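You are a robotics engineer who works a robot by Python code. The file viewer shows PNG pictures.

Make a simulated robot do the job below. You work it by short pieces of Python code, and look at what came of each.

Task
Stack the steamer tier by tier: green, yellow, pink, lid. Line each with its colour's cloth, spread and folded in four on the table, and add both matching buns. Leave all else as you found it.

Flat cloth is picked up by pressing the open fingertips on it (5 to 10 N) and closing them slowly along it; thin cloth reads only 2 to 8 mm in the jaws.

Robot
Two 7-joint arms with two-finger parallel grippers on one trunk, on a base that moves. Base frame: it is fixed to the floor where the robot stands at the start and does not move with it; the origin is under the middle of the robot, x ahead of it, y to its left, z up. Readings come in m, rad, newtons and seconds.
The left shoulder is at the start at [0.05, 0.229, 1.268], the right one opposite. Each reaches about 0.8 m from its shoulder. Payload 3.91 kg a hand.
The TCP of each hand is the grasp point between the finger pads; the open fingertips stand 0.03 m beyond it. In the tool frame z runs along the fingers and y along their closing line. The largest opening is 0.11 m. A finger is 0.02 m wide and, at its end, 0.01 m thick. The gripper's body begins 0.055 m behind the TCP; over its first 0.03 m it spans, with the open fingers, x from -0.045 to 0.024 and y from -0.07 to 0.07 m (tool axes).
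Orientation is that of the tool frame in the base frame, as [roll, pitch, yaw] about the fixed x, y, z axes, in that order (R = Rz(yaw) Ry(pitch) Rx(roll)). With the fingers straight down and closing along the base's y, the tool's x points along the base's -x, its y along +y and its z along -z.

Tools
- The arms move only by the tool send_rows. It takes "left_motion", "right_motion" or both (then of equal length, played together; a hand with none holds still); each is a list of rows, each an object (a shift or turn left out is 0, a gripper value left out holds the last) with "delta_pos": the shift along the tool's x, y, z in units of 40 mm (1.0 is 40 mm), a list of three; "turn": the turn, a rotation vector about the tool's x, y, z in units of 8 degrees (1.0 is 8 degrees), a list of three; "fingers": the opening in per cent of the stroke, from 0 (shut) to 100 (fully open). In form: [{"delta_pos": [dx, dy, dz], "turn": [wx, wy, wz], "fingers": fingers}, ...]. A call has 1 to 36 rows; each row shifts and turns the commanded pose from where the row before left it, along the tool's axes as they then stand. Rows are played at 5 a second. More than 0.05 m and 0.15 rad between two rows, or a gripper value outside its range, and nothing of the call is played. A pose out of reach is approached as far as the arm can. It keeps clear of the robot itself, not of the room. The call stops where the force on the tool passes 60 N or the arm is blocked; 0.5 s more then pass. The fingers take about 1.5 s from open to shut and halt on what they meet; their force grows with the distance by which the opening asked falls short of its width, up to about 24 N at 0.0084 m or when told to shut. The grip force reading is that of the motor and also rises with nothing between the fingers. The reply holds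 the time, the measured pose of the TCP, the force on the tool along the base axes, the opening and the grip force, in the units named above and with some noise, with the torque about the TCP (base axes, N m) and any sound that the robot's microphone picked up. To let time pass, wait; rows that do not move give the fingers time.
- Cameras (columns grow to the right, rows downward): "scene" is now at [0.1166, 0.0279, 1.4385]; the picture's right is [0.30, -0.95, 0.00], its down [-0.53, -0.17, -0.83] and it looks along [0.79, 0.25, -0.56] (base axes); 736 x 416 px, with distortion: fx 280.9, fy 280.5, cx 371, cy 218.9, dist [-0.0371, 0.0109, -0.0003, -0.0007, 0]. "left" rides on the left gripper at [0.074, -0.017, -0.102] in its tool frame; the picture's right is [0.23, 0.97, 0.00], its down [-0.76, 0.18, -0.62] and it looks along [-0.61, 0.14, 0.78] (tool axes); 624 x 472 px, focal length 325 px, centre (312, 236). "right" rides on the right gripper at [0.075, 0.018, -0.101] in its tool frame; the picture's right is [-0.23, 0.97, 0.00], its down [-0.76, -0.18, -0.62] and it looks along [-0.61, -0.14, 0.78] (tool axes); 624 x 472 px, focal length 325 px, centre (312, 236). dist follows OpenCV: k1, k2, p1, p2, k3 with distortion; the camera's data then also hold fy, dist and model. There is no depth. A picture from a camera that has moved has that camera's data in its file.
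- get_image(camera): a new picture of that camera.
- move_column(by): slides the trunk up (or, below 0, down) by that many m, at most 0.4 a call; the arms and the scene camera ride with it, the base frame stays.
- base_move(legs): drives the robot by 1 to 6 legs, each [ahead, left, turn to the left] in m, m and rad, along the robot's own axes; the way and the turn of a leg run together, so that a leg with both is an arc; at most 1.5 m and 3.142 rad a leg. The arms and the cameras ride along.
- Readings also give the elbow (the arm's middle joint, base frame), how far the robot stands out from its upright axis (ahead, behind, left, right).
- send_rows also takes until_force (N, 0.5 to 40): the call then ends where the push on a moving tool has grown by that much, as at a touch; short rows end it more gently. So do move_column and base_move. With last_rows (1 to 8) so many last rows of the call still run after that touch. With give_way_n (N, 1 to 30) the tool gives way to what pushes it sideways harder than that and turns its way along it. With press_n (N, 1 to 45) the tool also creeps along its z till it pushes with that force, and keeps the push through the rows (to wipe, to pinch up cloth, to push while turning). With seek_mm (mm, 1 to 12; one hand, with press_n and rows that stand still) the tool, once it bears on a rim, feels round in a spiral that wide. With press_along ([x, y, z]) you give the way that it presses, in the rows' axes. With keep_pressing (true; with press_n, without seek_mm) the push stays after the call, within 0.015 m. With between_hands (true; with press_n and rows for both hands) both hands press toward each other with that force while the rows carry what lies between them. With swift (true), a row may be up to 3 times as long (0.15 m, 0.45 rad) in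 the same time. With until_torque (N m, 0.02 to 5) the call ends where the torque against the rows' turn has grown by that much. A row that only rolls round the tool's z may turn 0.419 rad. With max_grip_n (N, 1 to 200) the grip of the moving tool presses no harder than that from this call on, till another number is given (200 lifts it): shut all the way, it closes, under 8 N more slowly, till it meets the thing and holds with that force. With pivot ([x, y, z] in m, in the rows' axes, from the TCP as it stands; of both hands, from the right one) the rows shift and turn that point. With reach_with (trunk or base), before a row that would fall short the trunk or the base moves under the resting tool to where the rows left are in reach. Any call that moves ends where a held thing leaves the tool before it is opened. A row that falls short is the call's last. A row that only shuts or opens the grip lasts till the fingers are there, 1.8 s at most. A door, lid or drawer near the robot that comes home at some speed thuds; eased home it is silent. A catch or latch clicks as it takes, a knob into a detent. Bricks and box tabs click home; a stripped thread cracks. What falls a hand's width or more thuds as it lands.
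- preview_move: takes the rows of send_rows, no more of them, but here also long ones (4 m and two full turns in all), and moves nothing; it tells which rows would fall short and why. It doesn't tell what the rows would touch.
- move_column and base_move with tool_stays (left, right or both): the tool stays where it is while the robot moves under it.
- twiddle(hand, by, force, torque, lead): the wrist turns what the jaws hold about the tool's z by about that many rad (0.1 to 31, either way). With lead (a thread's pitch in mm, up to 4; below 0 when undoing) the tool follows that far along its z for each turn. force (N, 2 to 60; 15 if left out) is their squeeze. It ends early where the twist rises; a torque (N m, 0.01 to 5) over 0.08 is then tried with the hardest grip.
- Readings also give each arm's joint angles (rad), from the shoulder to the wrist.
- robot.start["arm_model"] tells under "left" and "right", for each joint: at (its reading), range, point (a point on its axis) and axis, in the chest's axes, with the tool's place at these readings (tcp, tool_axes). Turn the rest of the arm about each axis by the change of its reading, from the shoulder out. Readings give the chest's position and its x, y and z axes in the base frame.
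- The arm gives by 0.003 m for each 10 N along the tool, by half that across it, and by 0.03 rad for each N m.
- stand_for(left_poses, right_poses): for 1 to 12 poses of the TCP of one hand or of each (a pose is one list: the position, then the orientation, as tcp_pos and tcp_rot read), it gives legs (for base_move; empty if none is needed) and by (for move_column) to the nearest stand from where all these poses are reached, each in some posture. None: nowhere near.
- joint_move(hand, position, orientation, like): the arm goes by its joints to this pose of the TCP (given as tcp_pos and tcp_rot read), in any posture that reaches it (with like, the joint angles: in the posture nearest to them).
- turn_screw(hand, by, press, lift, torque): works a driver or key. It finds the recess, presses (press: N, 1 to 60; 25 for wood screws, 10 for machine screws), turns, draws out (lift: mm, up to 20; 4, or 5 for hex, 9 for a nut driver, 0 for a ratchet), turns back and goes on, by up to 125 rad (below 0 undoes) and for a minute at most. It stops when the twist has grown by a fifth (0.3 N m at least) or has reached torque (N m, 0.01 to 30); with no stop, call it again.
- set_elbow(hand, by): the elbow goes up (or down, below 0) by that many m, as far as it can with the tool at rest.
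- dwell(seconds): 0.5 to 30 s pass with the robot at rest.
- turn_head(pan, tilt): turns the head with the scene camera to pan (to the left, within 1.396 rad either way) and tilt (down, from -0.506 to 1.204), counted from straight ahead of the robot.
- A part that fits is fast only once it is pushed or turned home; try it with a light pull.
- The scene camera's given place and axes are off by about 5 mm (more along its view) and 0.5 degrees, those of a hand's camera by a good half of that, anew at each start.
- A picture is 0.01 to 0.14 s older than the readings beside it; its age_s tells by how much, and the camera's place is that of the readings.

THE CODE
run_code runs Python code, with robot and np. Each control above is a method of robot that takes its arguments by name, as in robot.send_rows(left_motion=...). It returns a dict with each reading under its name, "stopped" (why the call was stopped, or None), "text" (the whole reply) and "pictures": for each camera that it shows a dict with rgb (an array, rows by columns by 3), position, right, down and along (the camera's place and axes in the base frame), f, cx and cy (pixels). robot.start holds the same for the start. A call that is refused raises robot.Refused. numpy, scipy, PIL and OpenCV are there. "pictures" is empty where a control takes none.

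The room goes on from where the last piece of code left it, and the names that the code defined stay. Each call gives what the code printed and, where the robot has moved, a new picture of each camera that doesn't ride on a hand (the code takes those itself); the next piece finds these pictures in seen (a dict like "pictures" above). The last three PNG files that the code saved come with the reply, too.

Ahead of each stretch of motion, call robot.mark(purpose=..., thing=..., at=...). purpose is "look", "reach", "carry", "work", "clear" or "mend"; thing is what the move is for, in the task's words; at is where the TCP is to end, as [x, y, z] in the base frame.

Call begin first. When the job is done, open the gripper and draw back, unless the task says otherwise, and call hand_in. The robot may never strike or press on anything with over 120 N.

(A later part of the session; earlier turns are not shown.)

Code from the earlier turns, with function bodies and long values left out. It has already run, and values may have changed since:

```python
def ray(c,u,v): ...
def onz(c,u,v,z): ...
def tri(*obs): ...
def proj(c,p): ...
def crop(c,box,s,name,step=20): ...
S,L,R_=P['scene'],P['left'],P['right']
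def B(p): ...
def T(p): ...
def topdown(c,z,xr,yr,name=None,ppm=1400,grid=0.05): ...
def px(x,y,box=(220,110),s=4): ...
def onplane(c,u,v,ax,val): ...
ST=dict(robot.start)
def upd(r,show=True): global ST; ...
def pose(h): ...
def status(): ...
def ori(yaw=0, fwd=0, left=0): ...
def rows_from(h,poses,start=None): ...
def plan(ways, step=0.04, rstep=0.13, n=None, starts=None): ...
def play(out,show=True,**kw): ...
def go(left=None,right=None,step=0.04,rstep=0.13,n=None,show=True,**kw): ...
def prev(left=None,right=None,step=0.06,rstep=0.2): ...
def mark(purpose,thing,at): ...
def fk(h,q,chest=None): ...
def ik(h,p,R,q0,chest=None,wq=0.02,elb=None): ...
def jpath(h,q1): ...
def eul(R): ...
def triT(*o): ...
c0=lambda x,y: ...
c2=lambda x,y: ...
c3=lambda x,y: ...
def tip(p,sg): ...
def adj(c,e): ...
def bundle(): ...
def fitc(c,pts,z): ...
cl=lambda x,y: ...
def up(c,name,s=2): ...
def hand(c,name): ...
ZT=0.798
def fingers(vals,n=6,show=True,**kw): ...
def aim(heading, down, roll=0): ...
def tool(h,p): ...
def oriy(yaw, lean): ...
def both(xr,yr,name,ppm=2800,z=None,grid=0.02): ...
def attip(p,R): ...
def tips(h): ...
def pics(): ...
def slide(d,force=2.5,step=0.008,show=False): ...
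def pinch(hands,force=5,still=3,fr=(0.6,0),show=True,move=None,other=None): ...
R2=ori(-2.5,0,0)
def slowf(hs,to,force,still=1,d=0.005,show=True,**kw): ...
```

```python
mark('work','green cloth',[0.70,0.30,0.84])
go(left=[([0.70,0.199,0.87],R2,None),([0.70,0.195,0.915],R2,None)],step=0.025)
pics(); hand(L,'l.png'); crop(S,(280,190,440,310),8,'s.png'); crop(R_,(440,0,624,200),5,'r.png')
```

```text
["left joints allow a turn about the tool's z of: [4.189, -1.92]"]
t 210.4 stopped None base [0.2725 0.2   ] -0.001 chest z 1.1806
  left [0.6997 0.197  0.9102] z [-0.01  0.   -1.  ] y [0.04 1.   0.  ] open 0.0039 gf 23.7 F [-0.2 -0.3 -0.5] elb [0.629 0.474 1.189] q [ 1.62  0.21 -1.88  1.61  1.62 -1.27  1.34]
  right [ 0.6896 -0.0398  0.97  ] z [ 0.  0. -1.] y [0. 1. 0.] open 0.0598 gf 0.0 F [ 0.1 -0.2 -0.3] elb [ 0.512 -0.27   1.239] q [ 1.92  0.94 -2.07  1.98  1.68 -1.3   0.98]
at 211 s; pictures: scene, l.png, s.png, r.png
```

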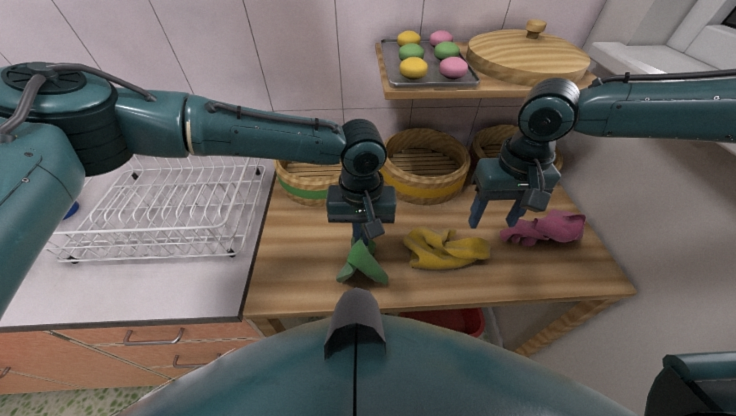

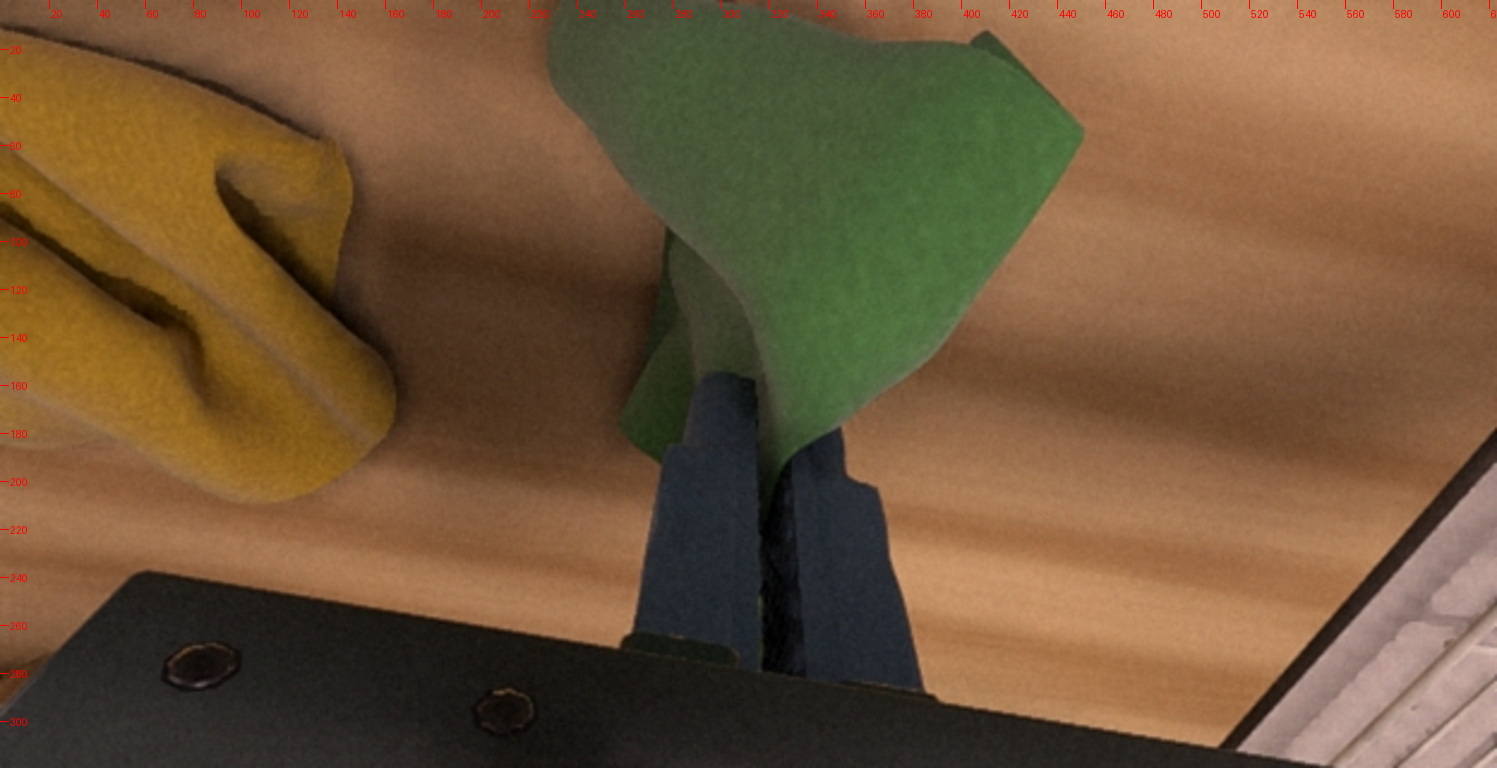

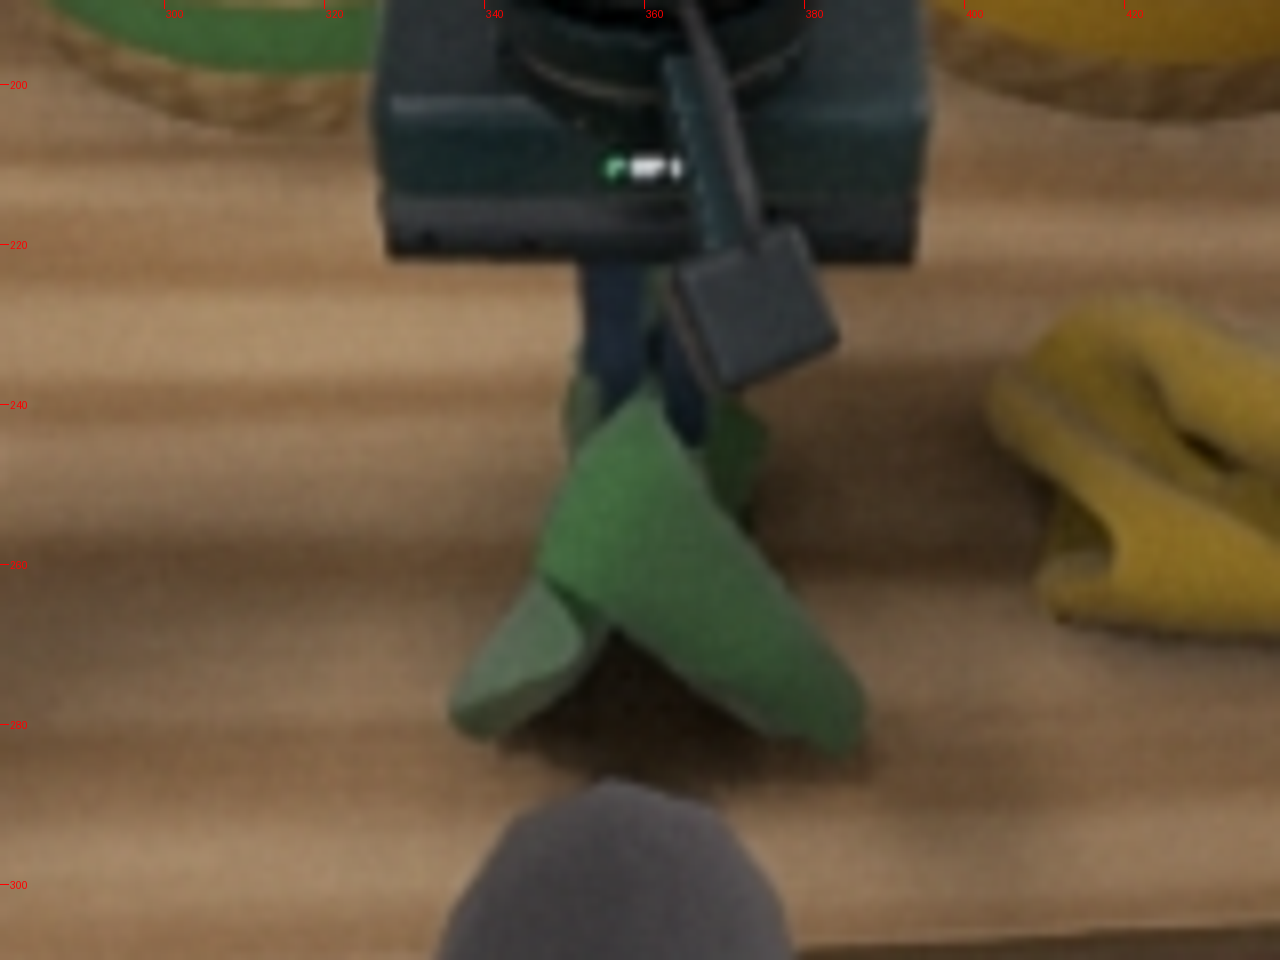

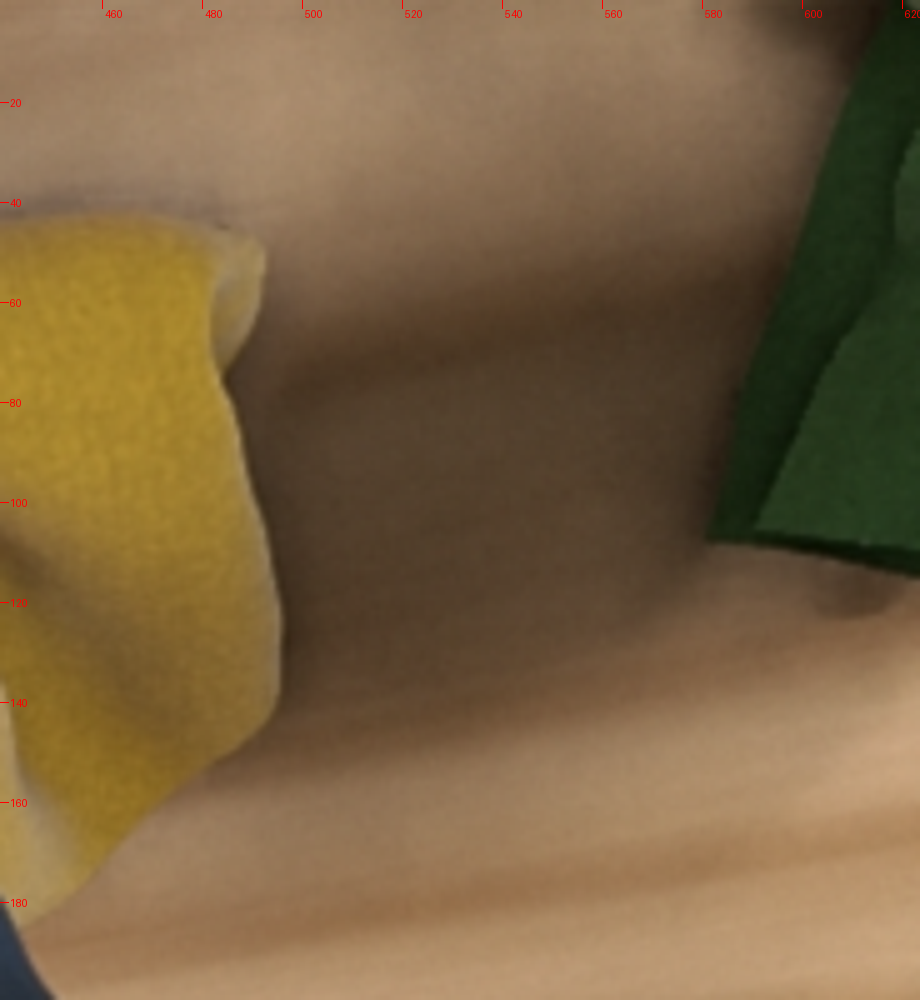

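```python
R3=ori(-2.5,0,-25);R4=ori(-2.5,0,-50)
w=[(attip([0.698,0.165,0.895],R3),R3,None),(attip([0.695,0.15,0.885],R4),R4,None)]
prev(left=w)
print(pose('right')[0])
```

```text
every row is in reach
[ 0.6896 -0.0398  0.97  ]
at 211 s; pictures: scene
```

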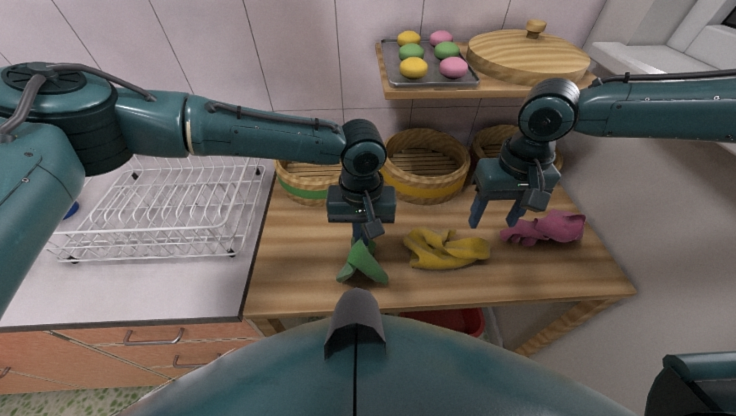

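```python
w=[(attip([0.698,0.175,0.892],R3),R3,None),(attip([0.695,0.165,0.88],R4),R4,None)]
go(left=w)
pics(); hand(L,'l.png'); crop(S,(280,190,440,310),8,'s.png'); crop(R_,(440,0,624,200),5,'r.png')
```

```text
["left joints allow a turn about the tool's z of: [3.84, -2.967]"]
t 212.7 stopped None base [0.2725 0.2   ] -0.001 chest z 1.1805
  left [0.6951 0.1878 0.8984] z [ 0.   -0.77 -0.64] y [ 0.05  0.64 -0.76] open 0.0039 gf 24.0 F [-0.5  0.1 -0.4] elb [0.566 0.597 1.088] q [ 1.22  0.63 -1.63  1.77  1.76 -0.6   0.81]
  right [ 0.6896 -0.0399  0.9699] z [ 0.  0. -1.] y [0. 1. 0.] open 0.0598 gf 0.1 F [-0.1 -0.3 -0.1] elb [ 0.512 -0.27   1.239] q [ 1.92  0.94 -2.07  1.98  1.68 -1.3   0.98]
at 213 s; pictures: scene, l.png, s.png, r.png
```

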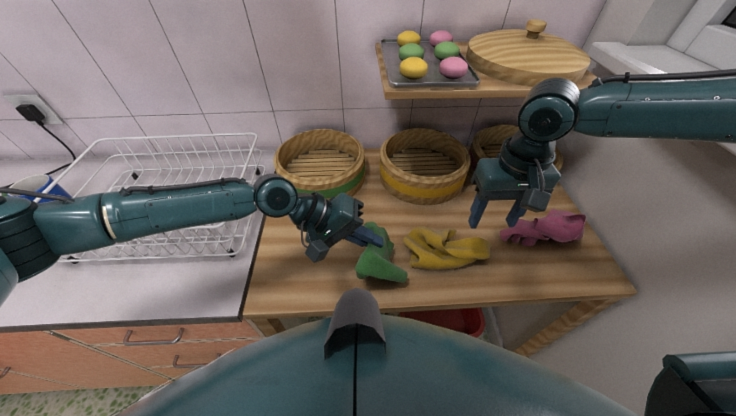

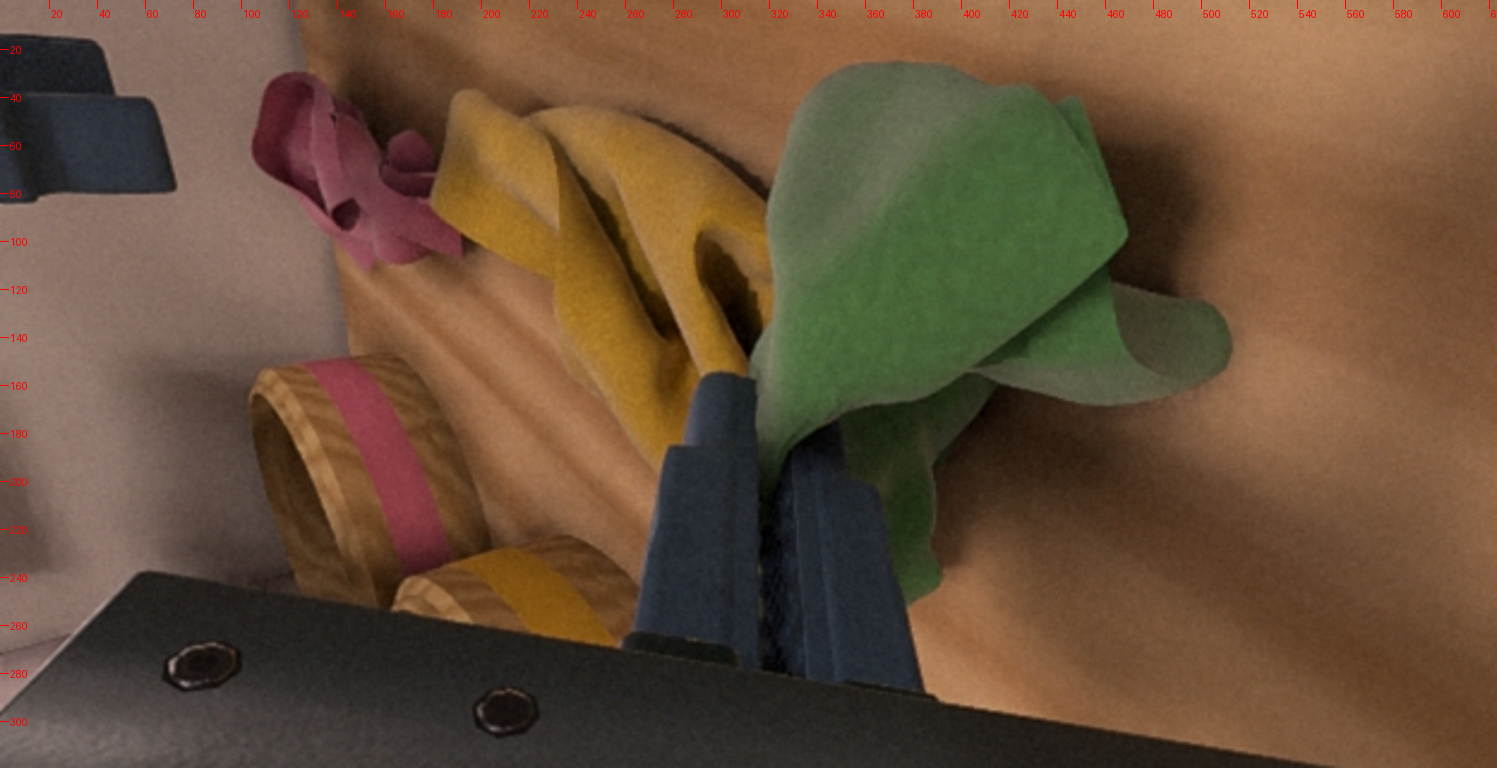

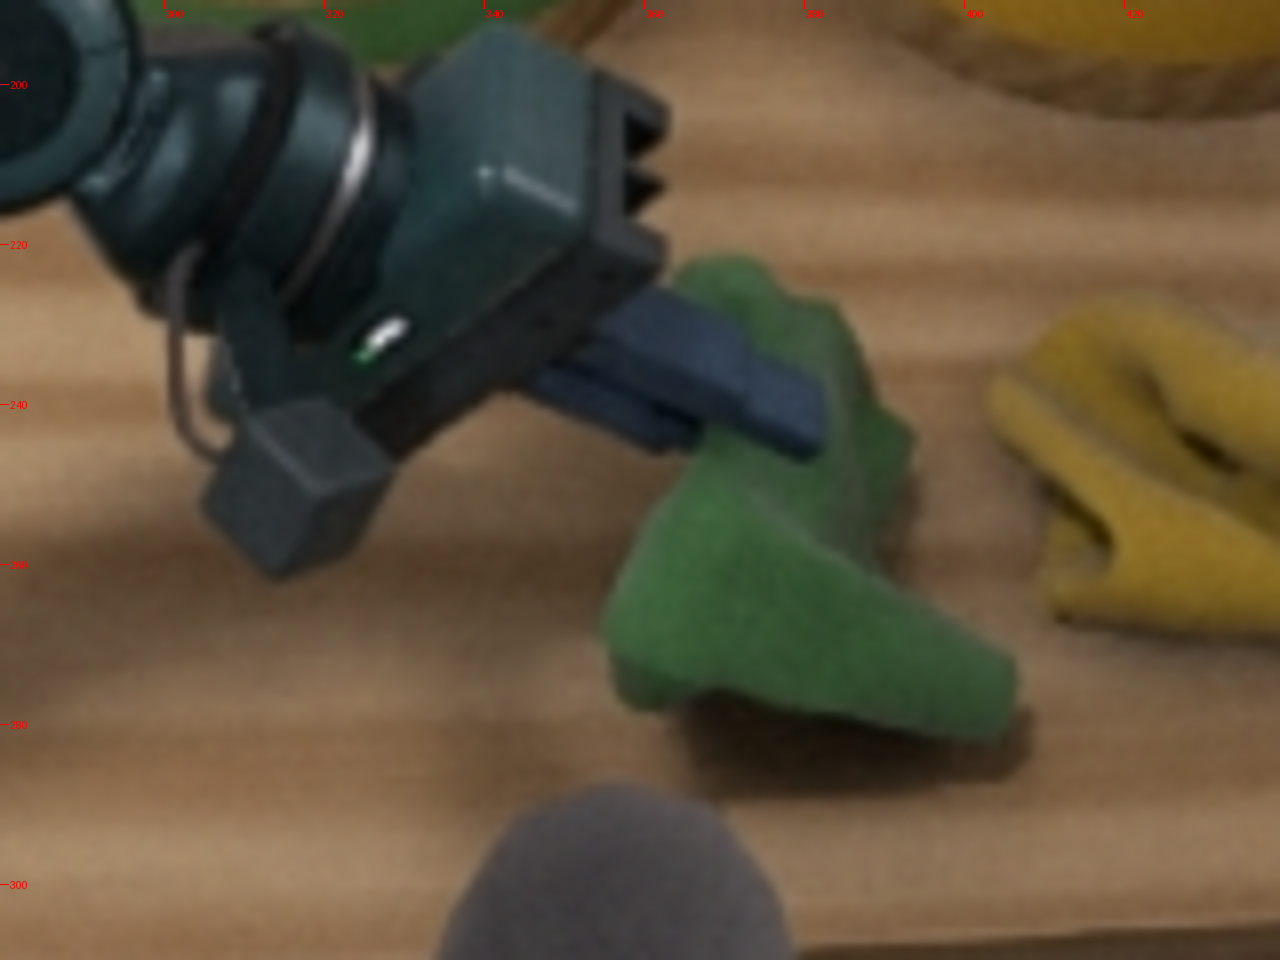

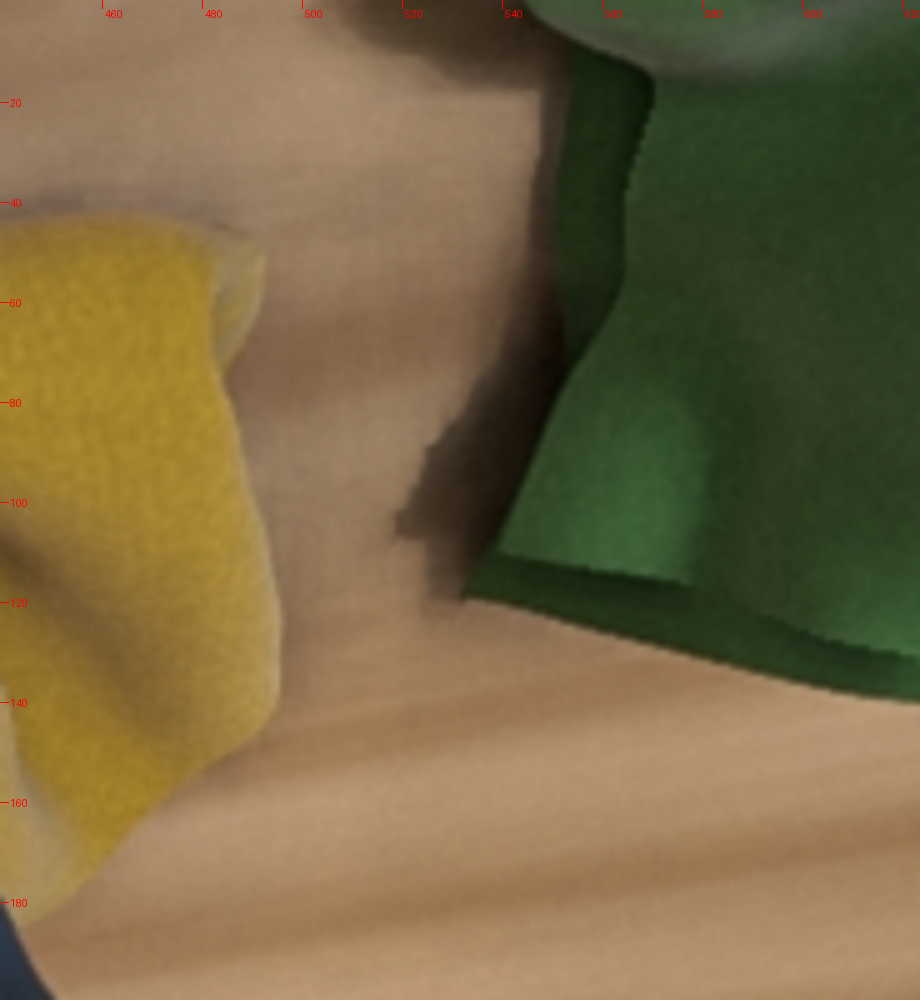

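```python
print(triT((S,360,278),(L,512,142)))
go(left=[(attip([0.693,0.185,0.87],R4),R4,None),(attip([0.69,0.225,0.858],R4),R4,None)],step=0.02)
pics(); hand(L,'l.png'); crop(S,(260,190,440,310),7,'s.png'); crop(R_,(440,0,624,200),5,'r.png')
```

```text
(array([0.6732, 0.2053, 0.7765]), [0.0023, 0.0023])
["left joints allow a turn about the tool's z of: [3.665, -2.967]"]
t 214.3 stopped None base [0.2725 0.2   ] -0.001 chest z 1.1805
  left [0.6904 0.2479 0.8772] z [-0.   -0.76 -0.65] y [ 0.04  0.65 -0.76] open 0.0039 gf 23.4 F [-0.7 -0.5 -0.4] elb [0.531 0.635 1.079] q [ 1.12  0.79 -1.58  1.79  1.87 -0.65  0.6 ]
  right [ 0.6896 -0.0397  0.9699] z [ 0.  0. -1.] y [0. 1. 0.] open 0.0598 gf 0.1 F [-0.2 -0.3 -0.2] elb [ 0.512 -0.27   1.239] q [ 1.92  0.94 -2.07  1.98  1.68 -1.3   0.98]
at 214 s; pictures: scene, l.png, s.png, r.png
```

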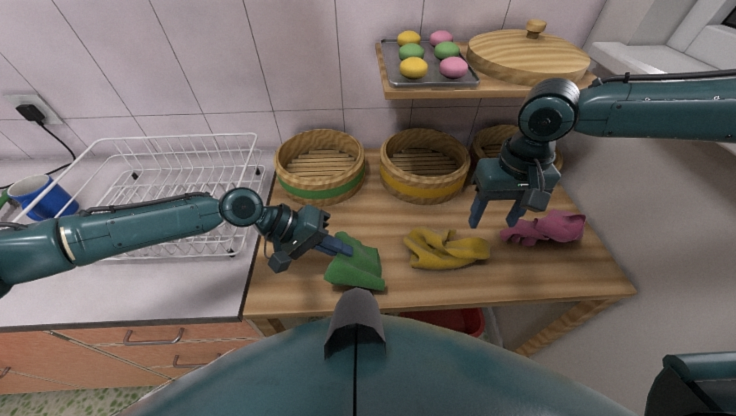

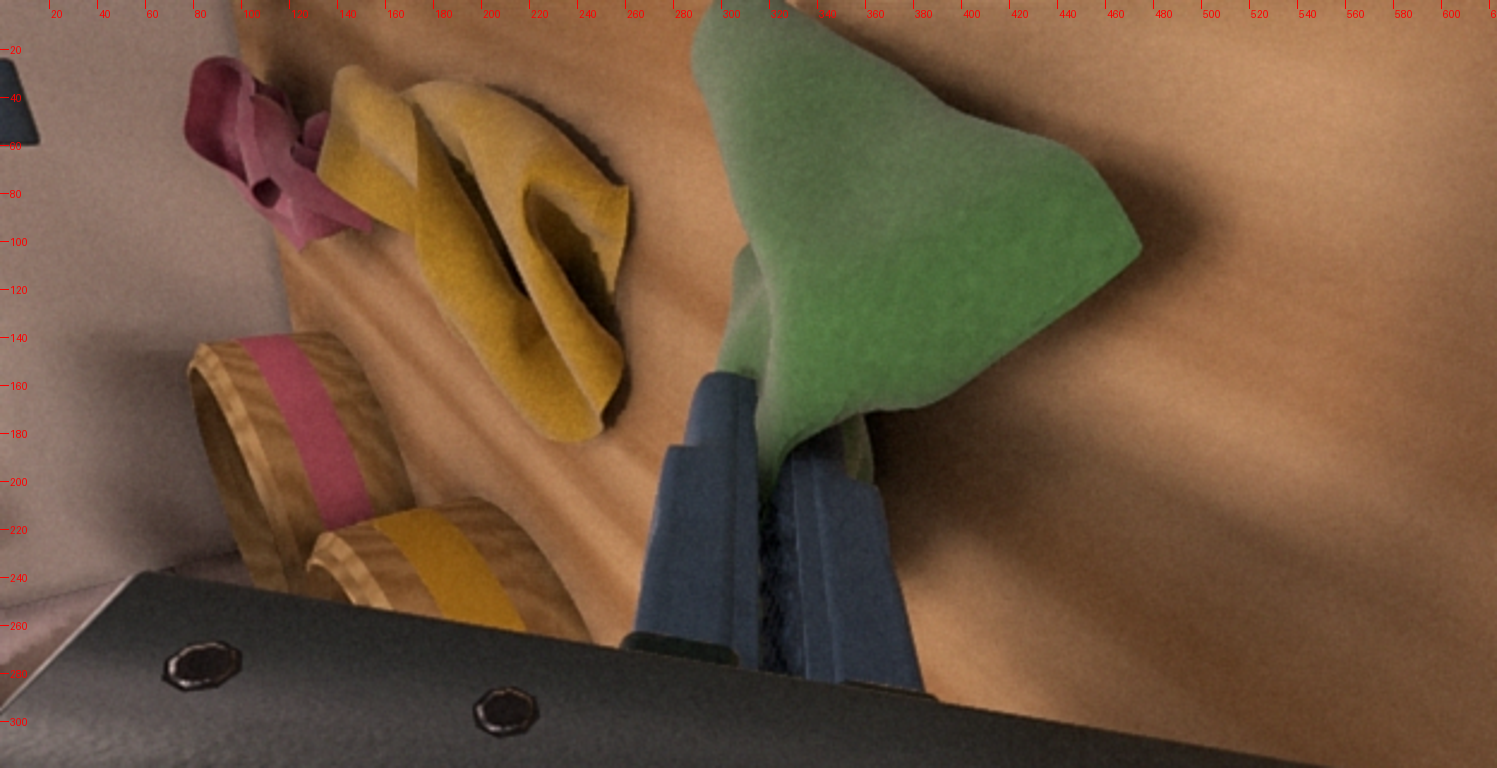

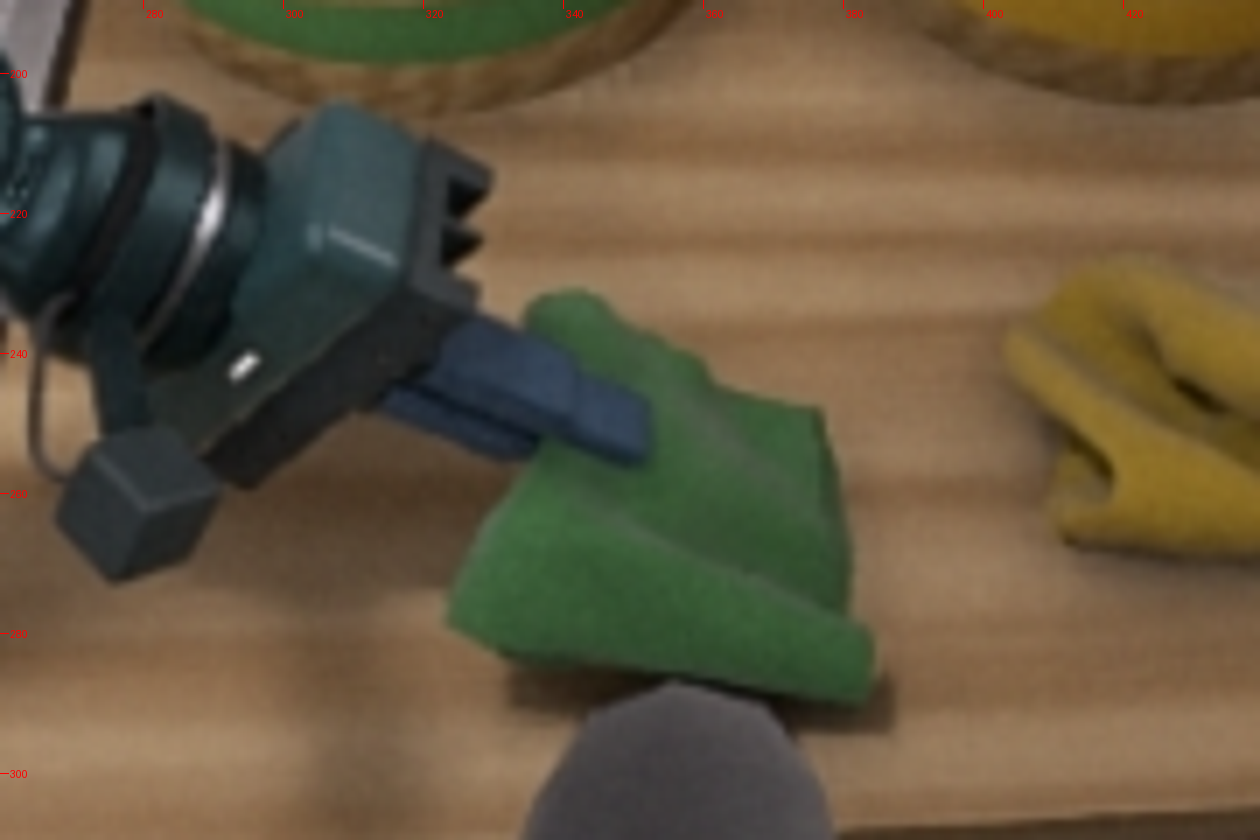

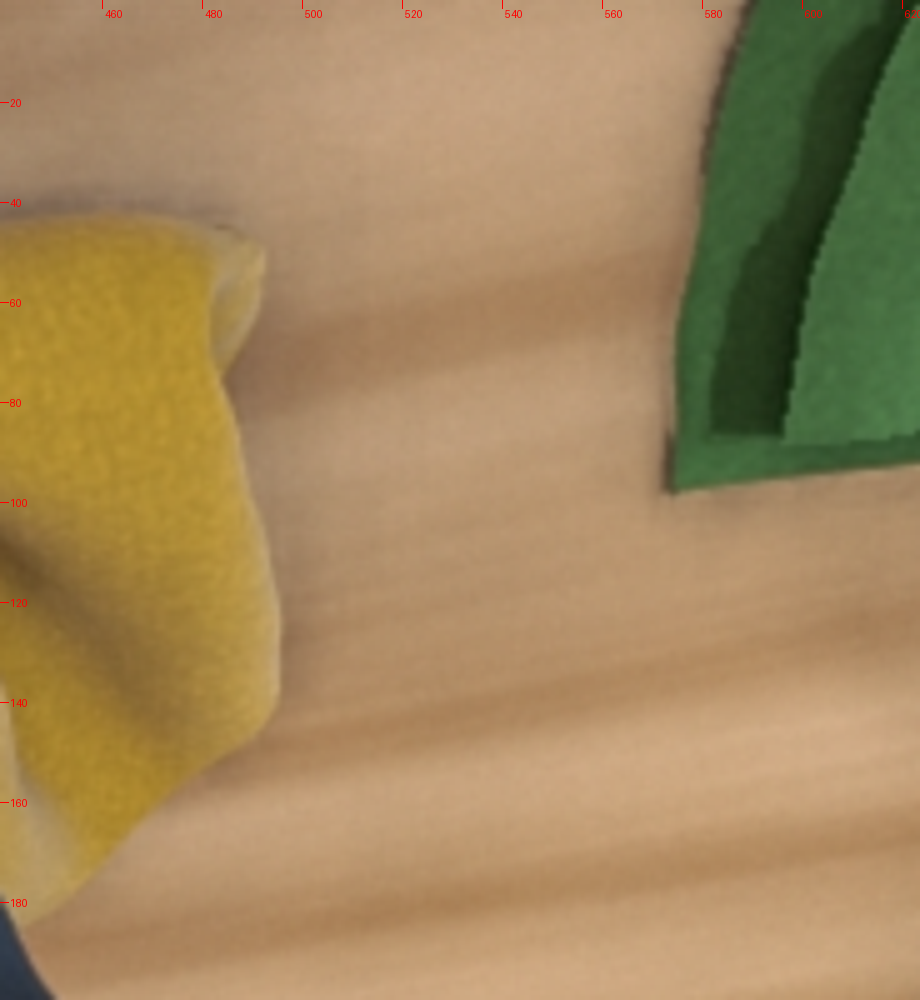

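```python
R5=ori(-2.5,0,-44);R6=ori(-2.5,0,-40)
go(left=[(attip([0.688,0.255,0.84],R5),R5,None),(attip([0.688,0.277,0.816],R6),R6,None)],step=0.02)
pics(); hand(L,'l.png'); crop(S,(260,190,440,310),7,'s.png')
```

```text
["left joints allow a turn about the tool's z of: [3.665, -3.142]"]
t 215.7 stopped None base [0.2725 0.2   ] -0.001 chest z 1.181
  left [0.687 0.296 0.839] z [ 0.   -0.65 -0.76] y [ 0.05  0.76 -0.64] open 0.0039 gf 23.8 F [-0.7 -0.5 -0.4] elb [0.523 0.647 1.089] q [ 1.15  0.84 -1.67  1.78  1.75 -0.7   0.63]
  right [ 0.6896 -0.0397  0.9699] z [ 0.  0. -1.] y [0. 1. 0.] open 0.0598 gf 0.0 F [-0.2 -0.1 -0.1] elb [ 0.512 -0.269  1.239] q [ 1.92  0.94 -2.07  1.98  1.68 -1.29  0.98]
at 216 s; pictures: scene, l.png, s.png
```

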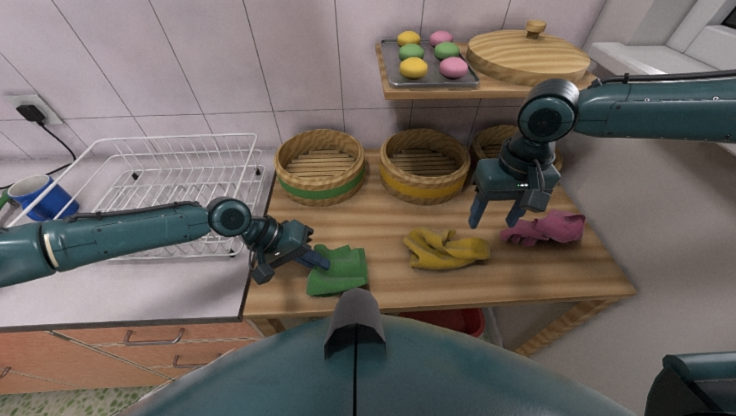

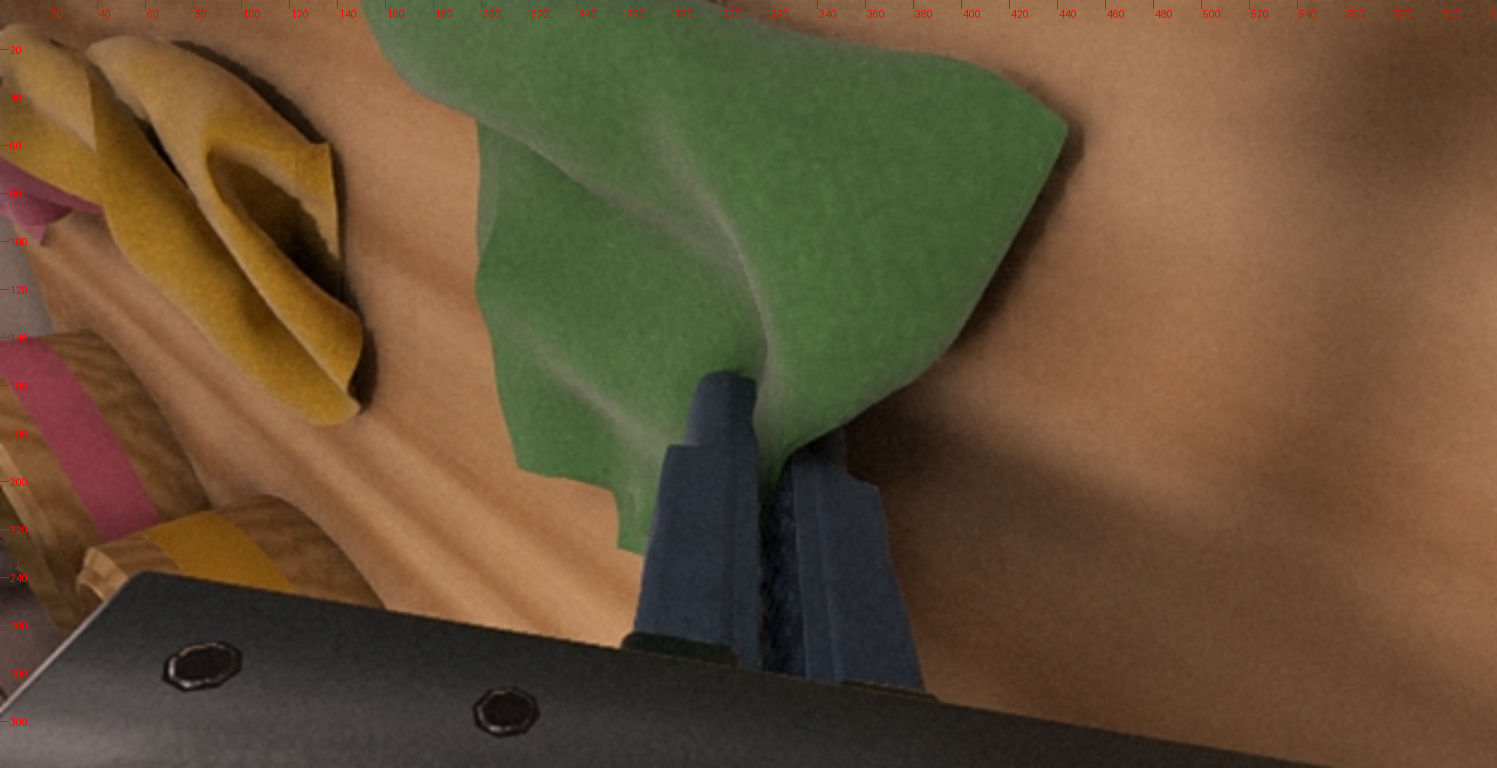

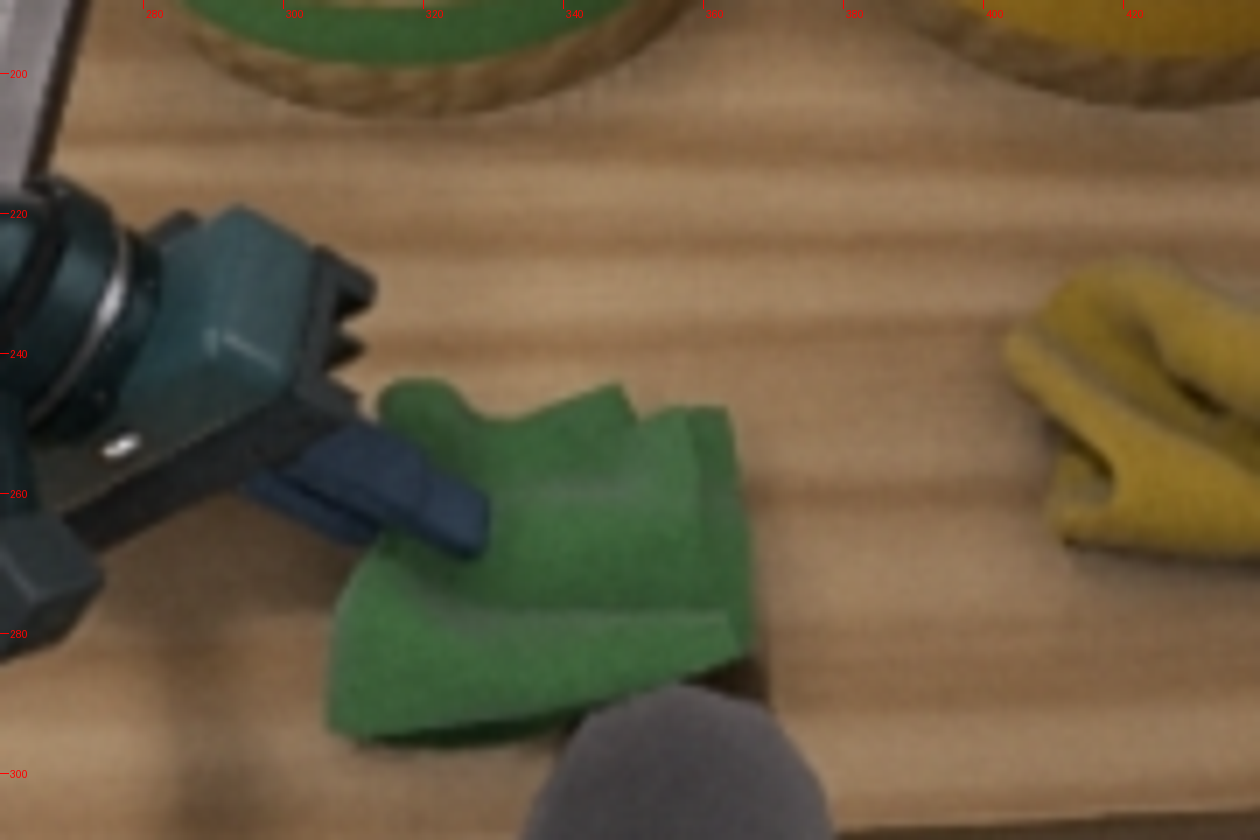

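```python
mark('clear','green cloth',[0.69,0.29,0.93])
go(left=[(pose('left')[0]+[0,0.002,0.002],R6,0.02)],n=2,show=False)
R7=ori(-2.5,0,-30)
go(left=[([0.686,0.318,0.868],R7,0.02),([0.686,0.318,0.90],ori(-2.5,0,-15),0.03),([0.69,0.29,0.93],ori(-2.5,0,0),0.05)],step=0.025)
pics(); hand(L,'l.png'); crop(S,(260,190,440,310),7,'s.png'); topdown(L,ZT+0.004,(0.58,0.86),(0.10,0.43),'t2.png',3000,0.02)
```

```text
["left joints allow a turn about the tool's z of: [3.665, -2.967]"]
["left joints allow a turn about the tool's z of: [4.189, -1.745]"]
t 218.6 stopped None base [0.2725 0.2001] -0.001 chest z 1.1807
  left [0.6896 0.2901 0.9305] z [ 0. -0. -1.] y [ 0.05  1.   -0.  ] open 0.0498 gf 0.1 F [-0.  -0.1 -0.2] elb [0.598 0.57  1.182] q [ 1.59  0.53 -1.78  1.86  1.52 -1.37  1.28]
  right [ 0.6896 -0.0394  0.97  ] z [ 0.  0. -1.] y [0. 1. 0.] open 0.0598 gf 0.0 F [ 0.   0.  -0.1] elb [ 0.512 -0.269  1.239] q [ 1.92  0.94 -2.07  1.98  1.68 -1.3   0.98]
at 219 s; pictures: scene, l.png, s.png, t2.png
```

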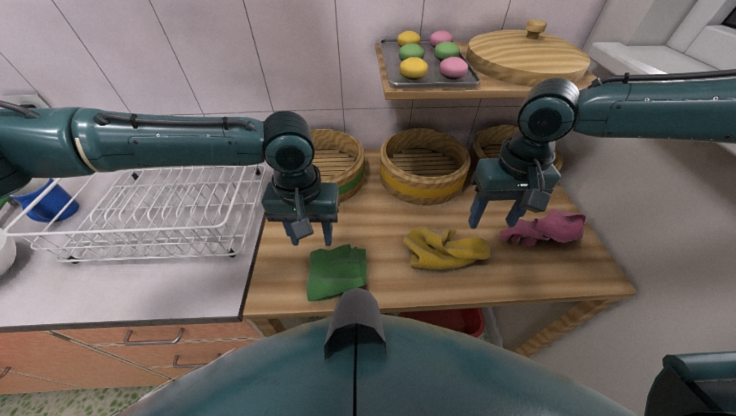

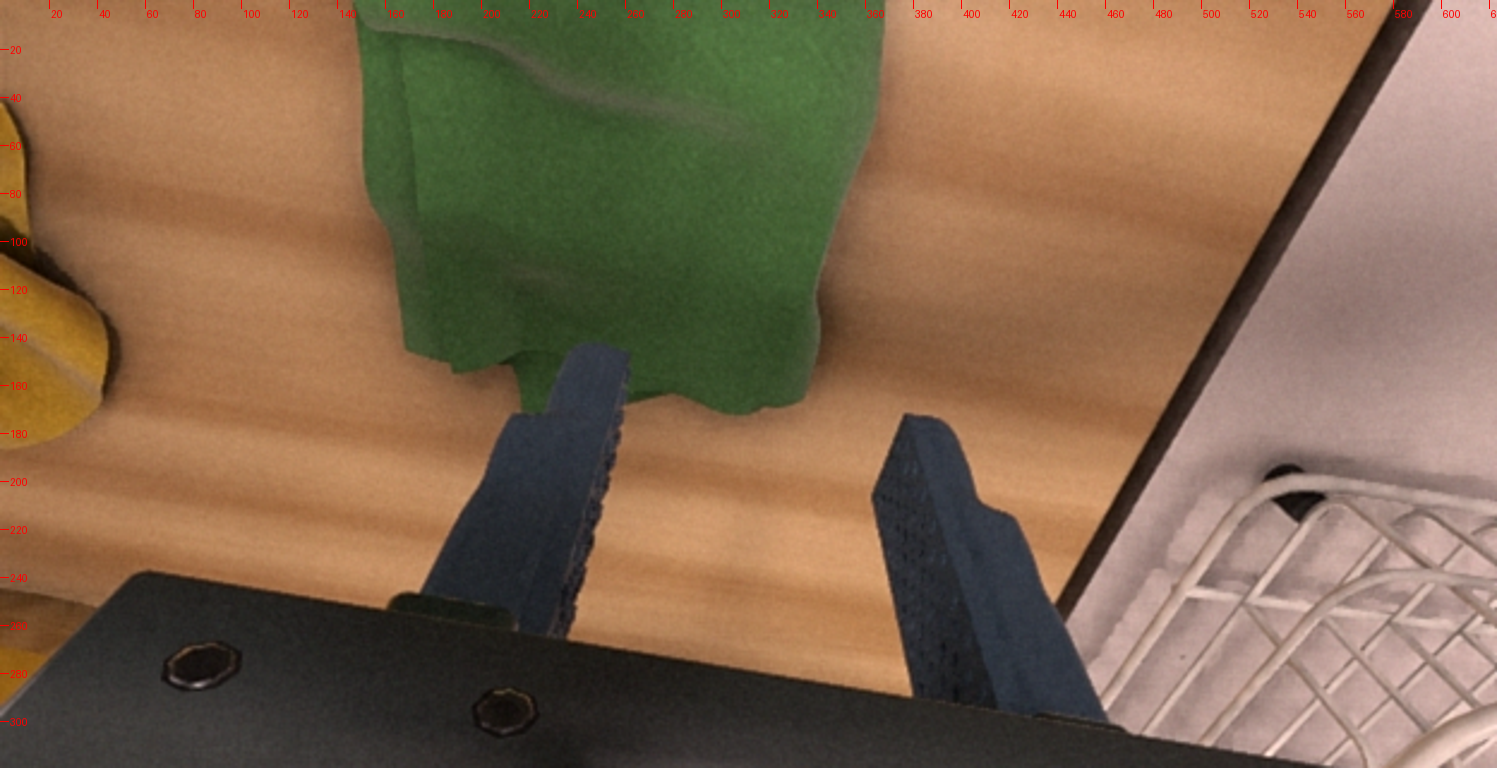

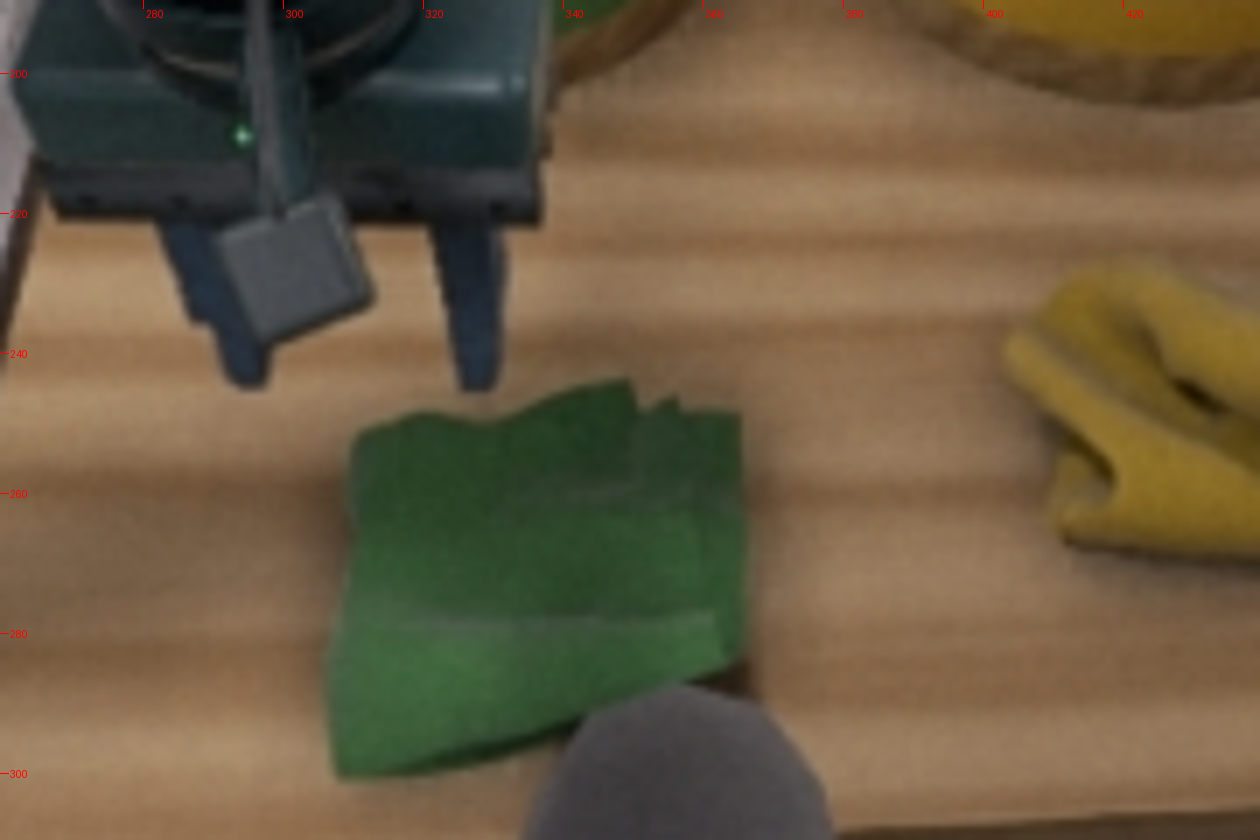

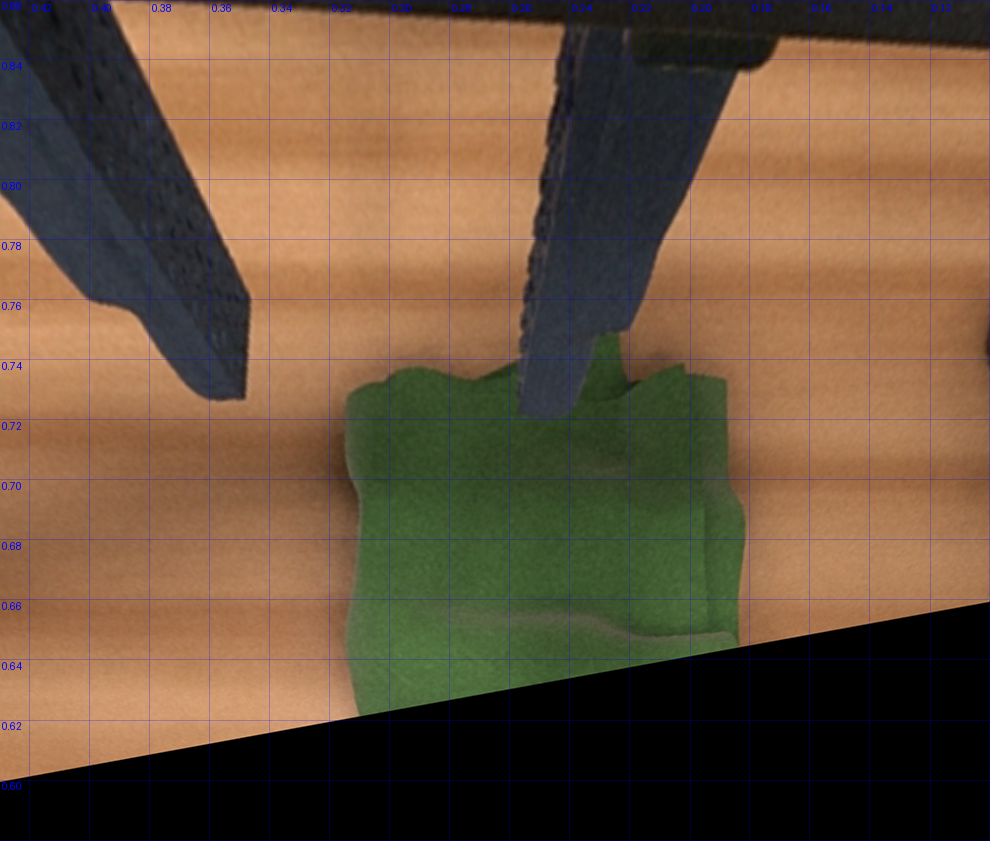

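```python
def avg(cam,n=6):
    ims=[robot.get_image(camera=cam)['pictures'][cam]['rgb'].astype(np.float32) for i in range(n)]
    return np.mean(ims,0)
def enh(cam,box,s,name,n=6,lo=None,hi=None):
    a=avg(cam,n)[box[1]:box[3],box[0]:box[2]]
    g=a[...,1];lo=np.percentile(g,0.5) if lo is None else lo;hi=np.percentile(g,85) if hi is None else hi
    a=np.clip((a-lo*0.8)/(hi-lo*0.8),0,1)**0.8*255
    c={'rgb':np.zeros((600,800,3),np.uint8)};c['rgb'][box[1]:box[3],box[0]:box[2]]=a.astype(np.uint8)
    crop(c,box,s,name,10)
enh('left',(130,0,390,200),5.5,'l.png');enh('scene',(290,230,385,310),13,'s.png')
print(ST['clock'])
```

```text
218.6
at 219 s; pictures: l.png, s.png
```

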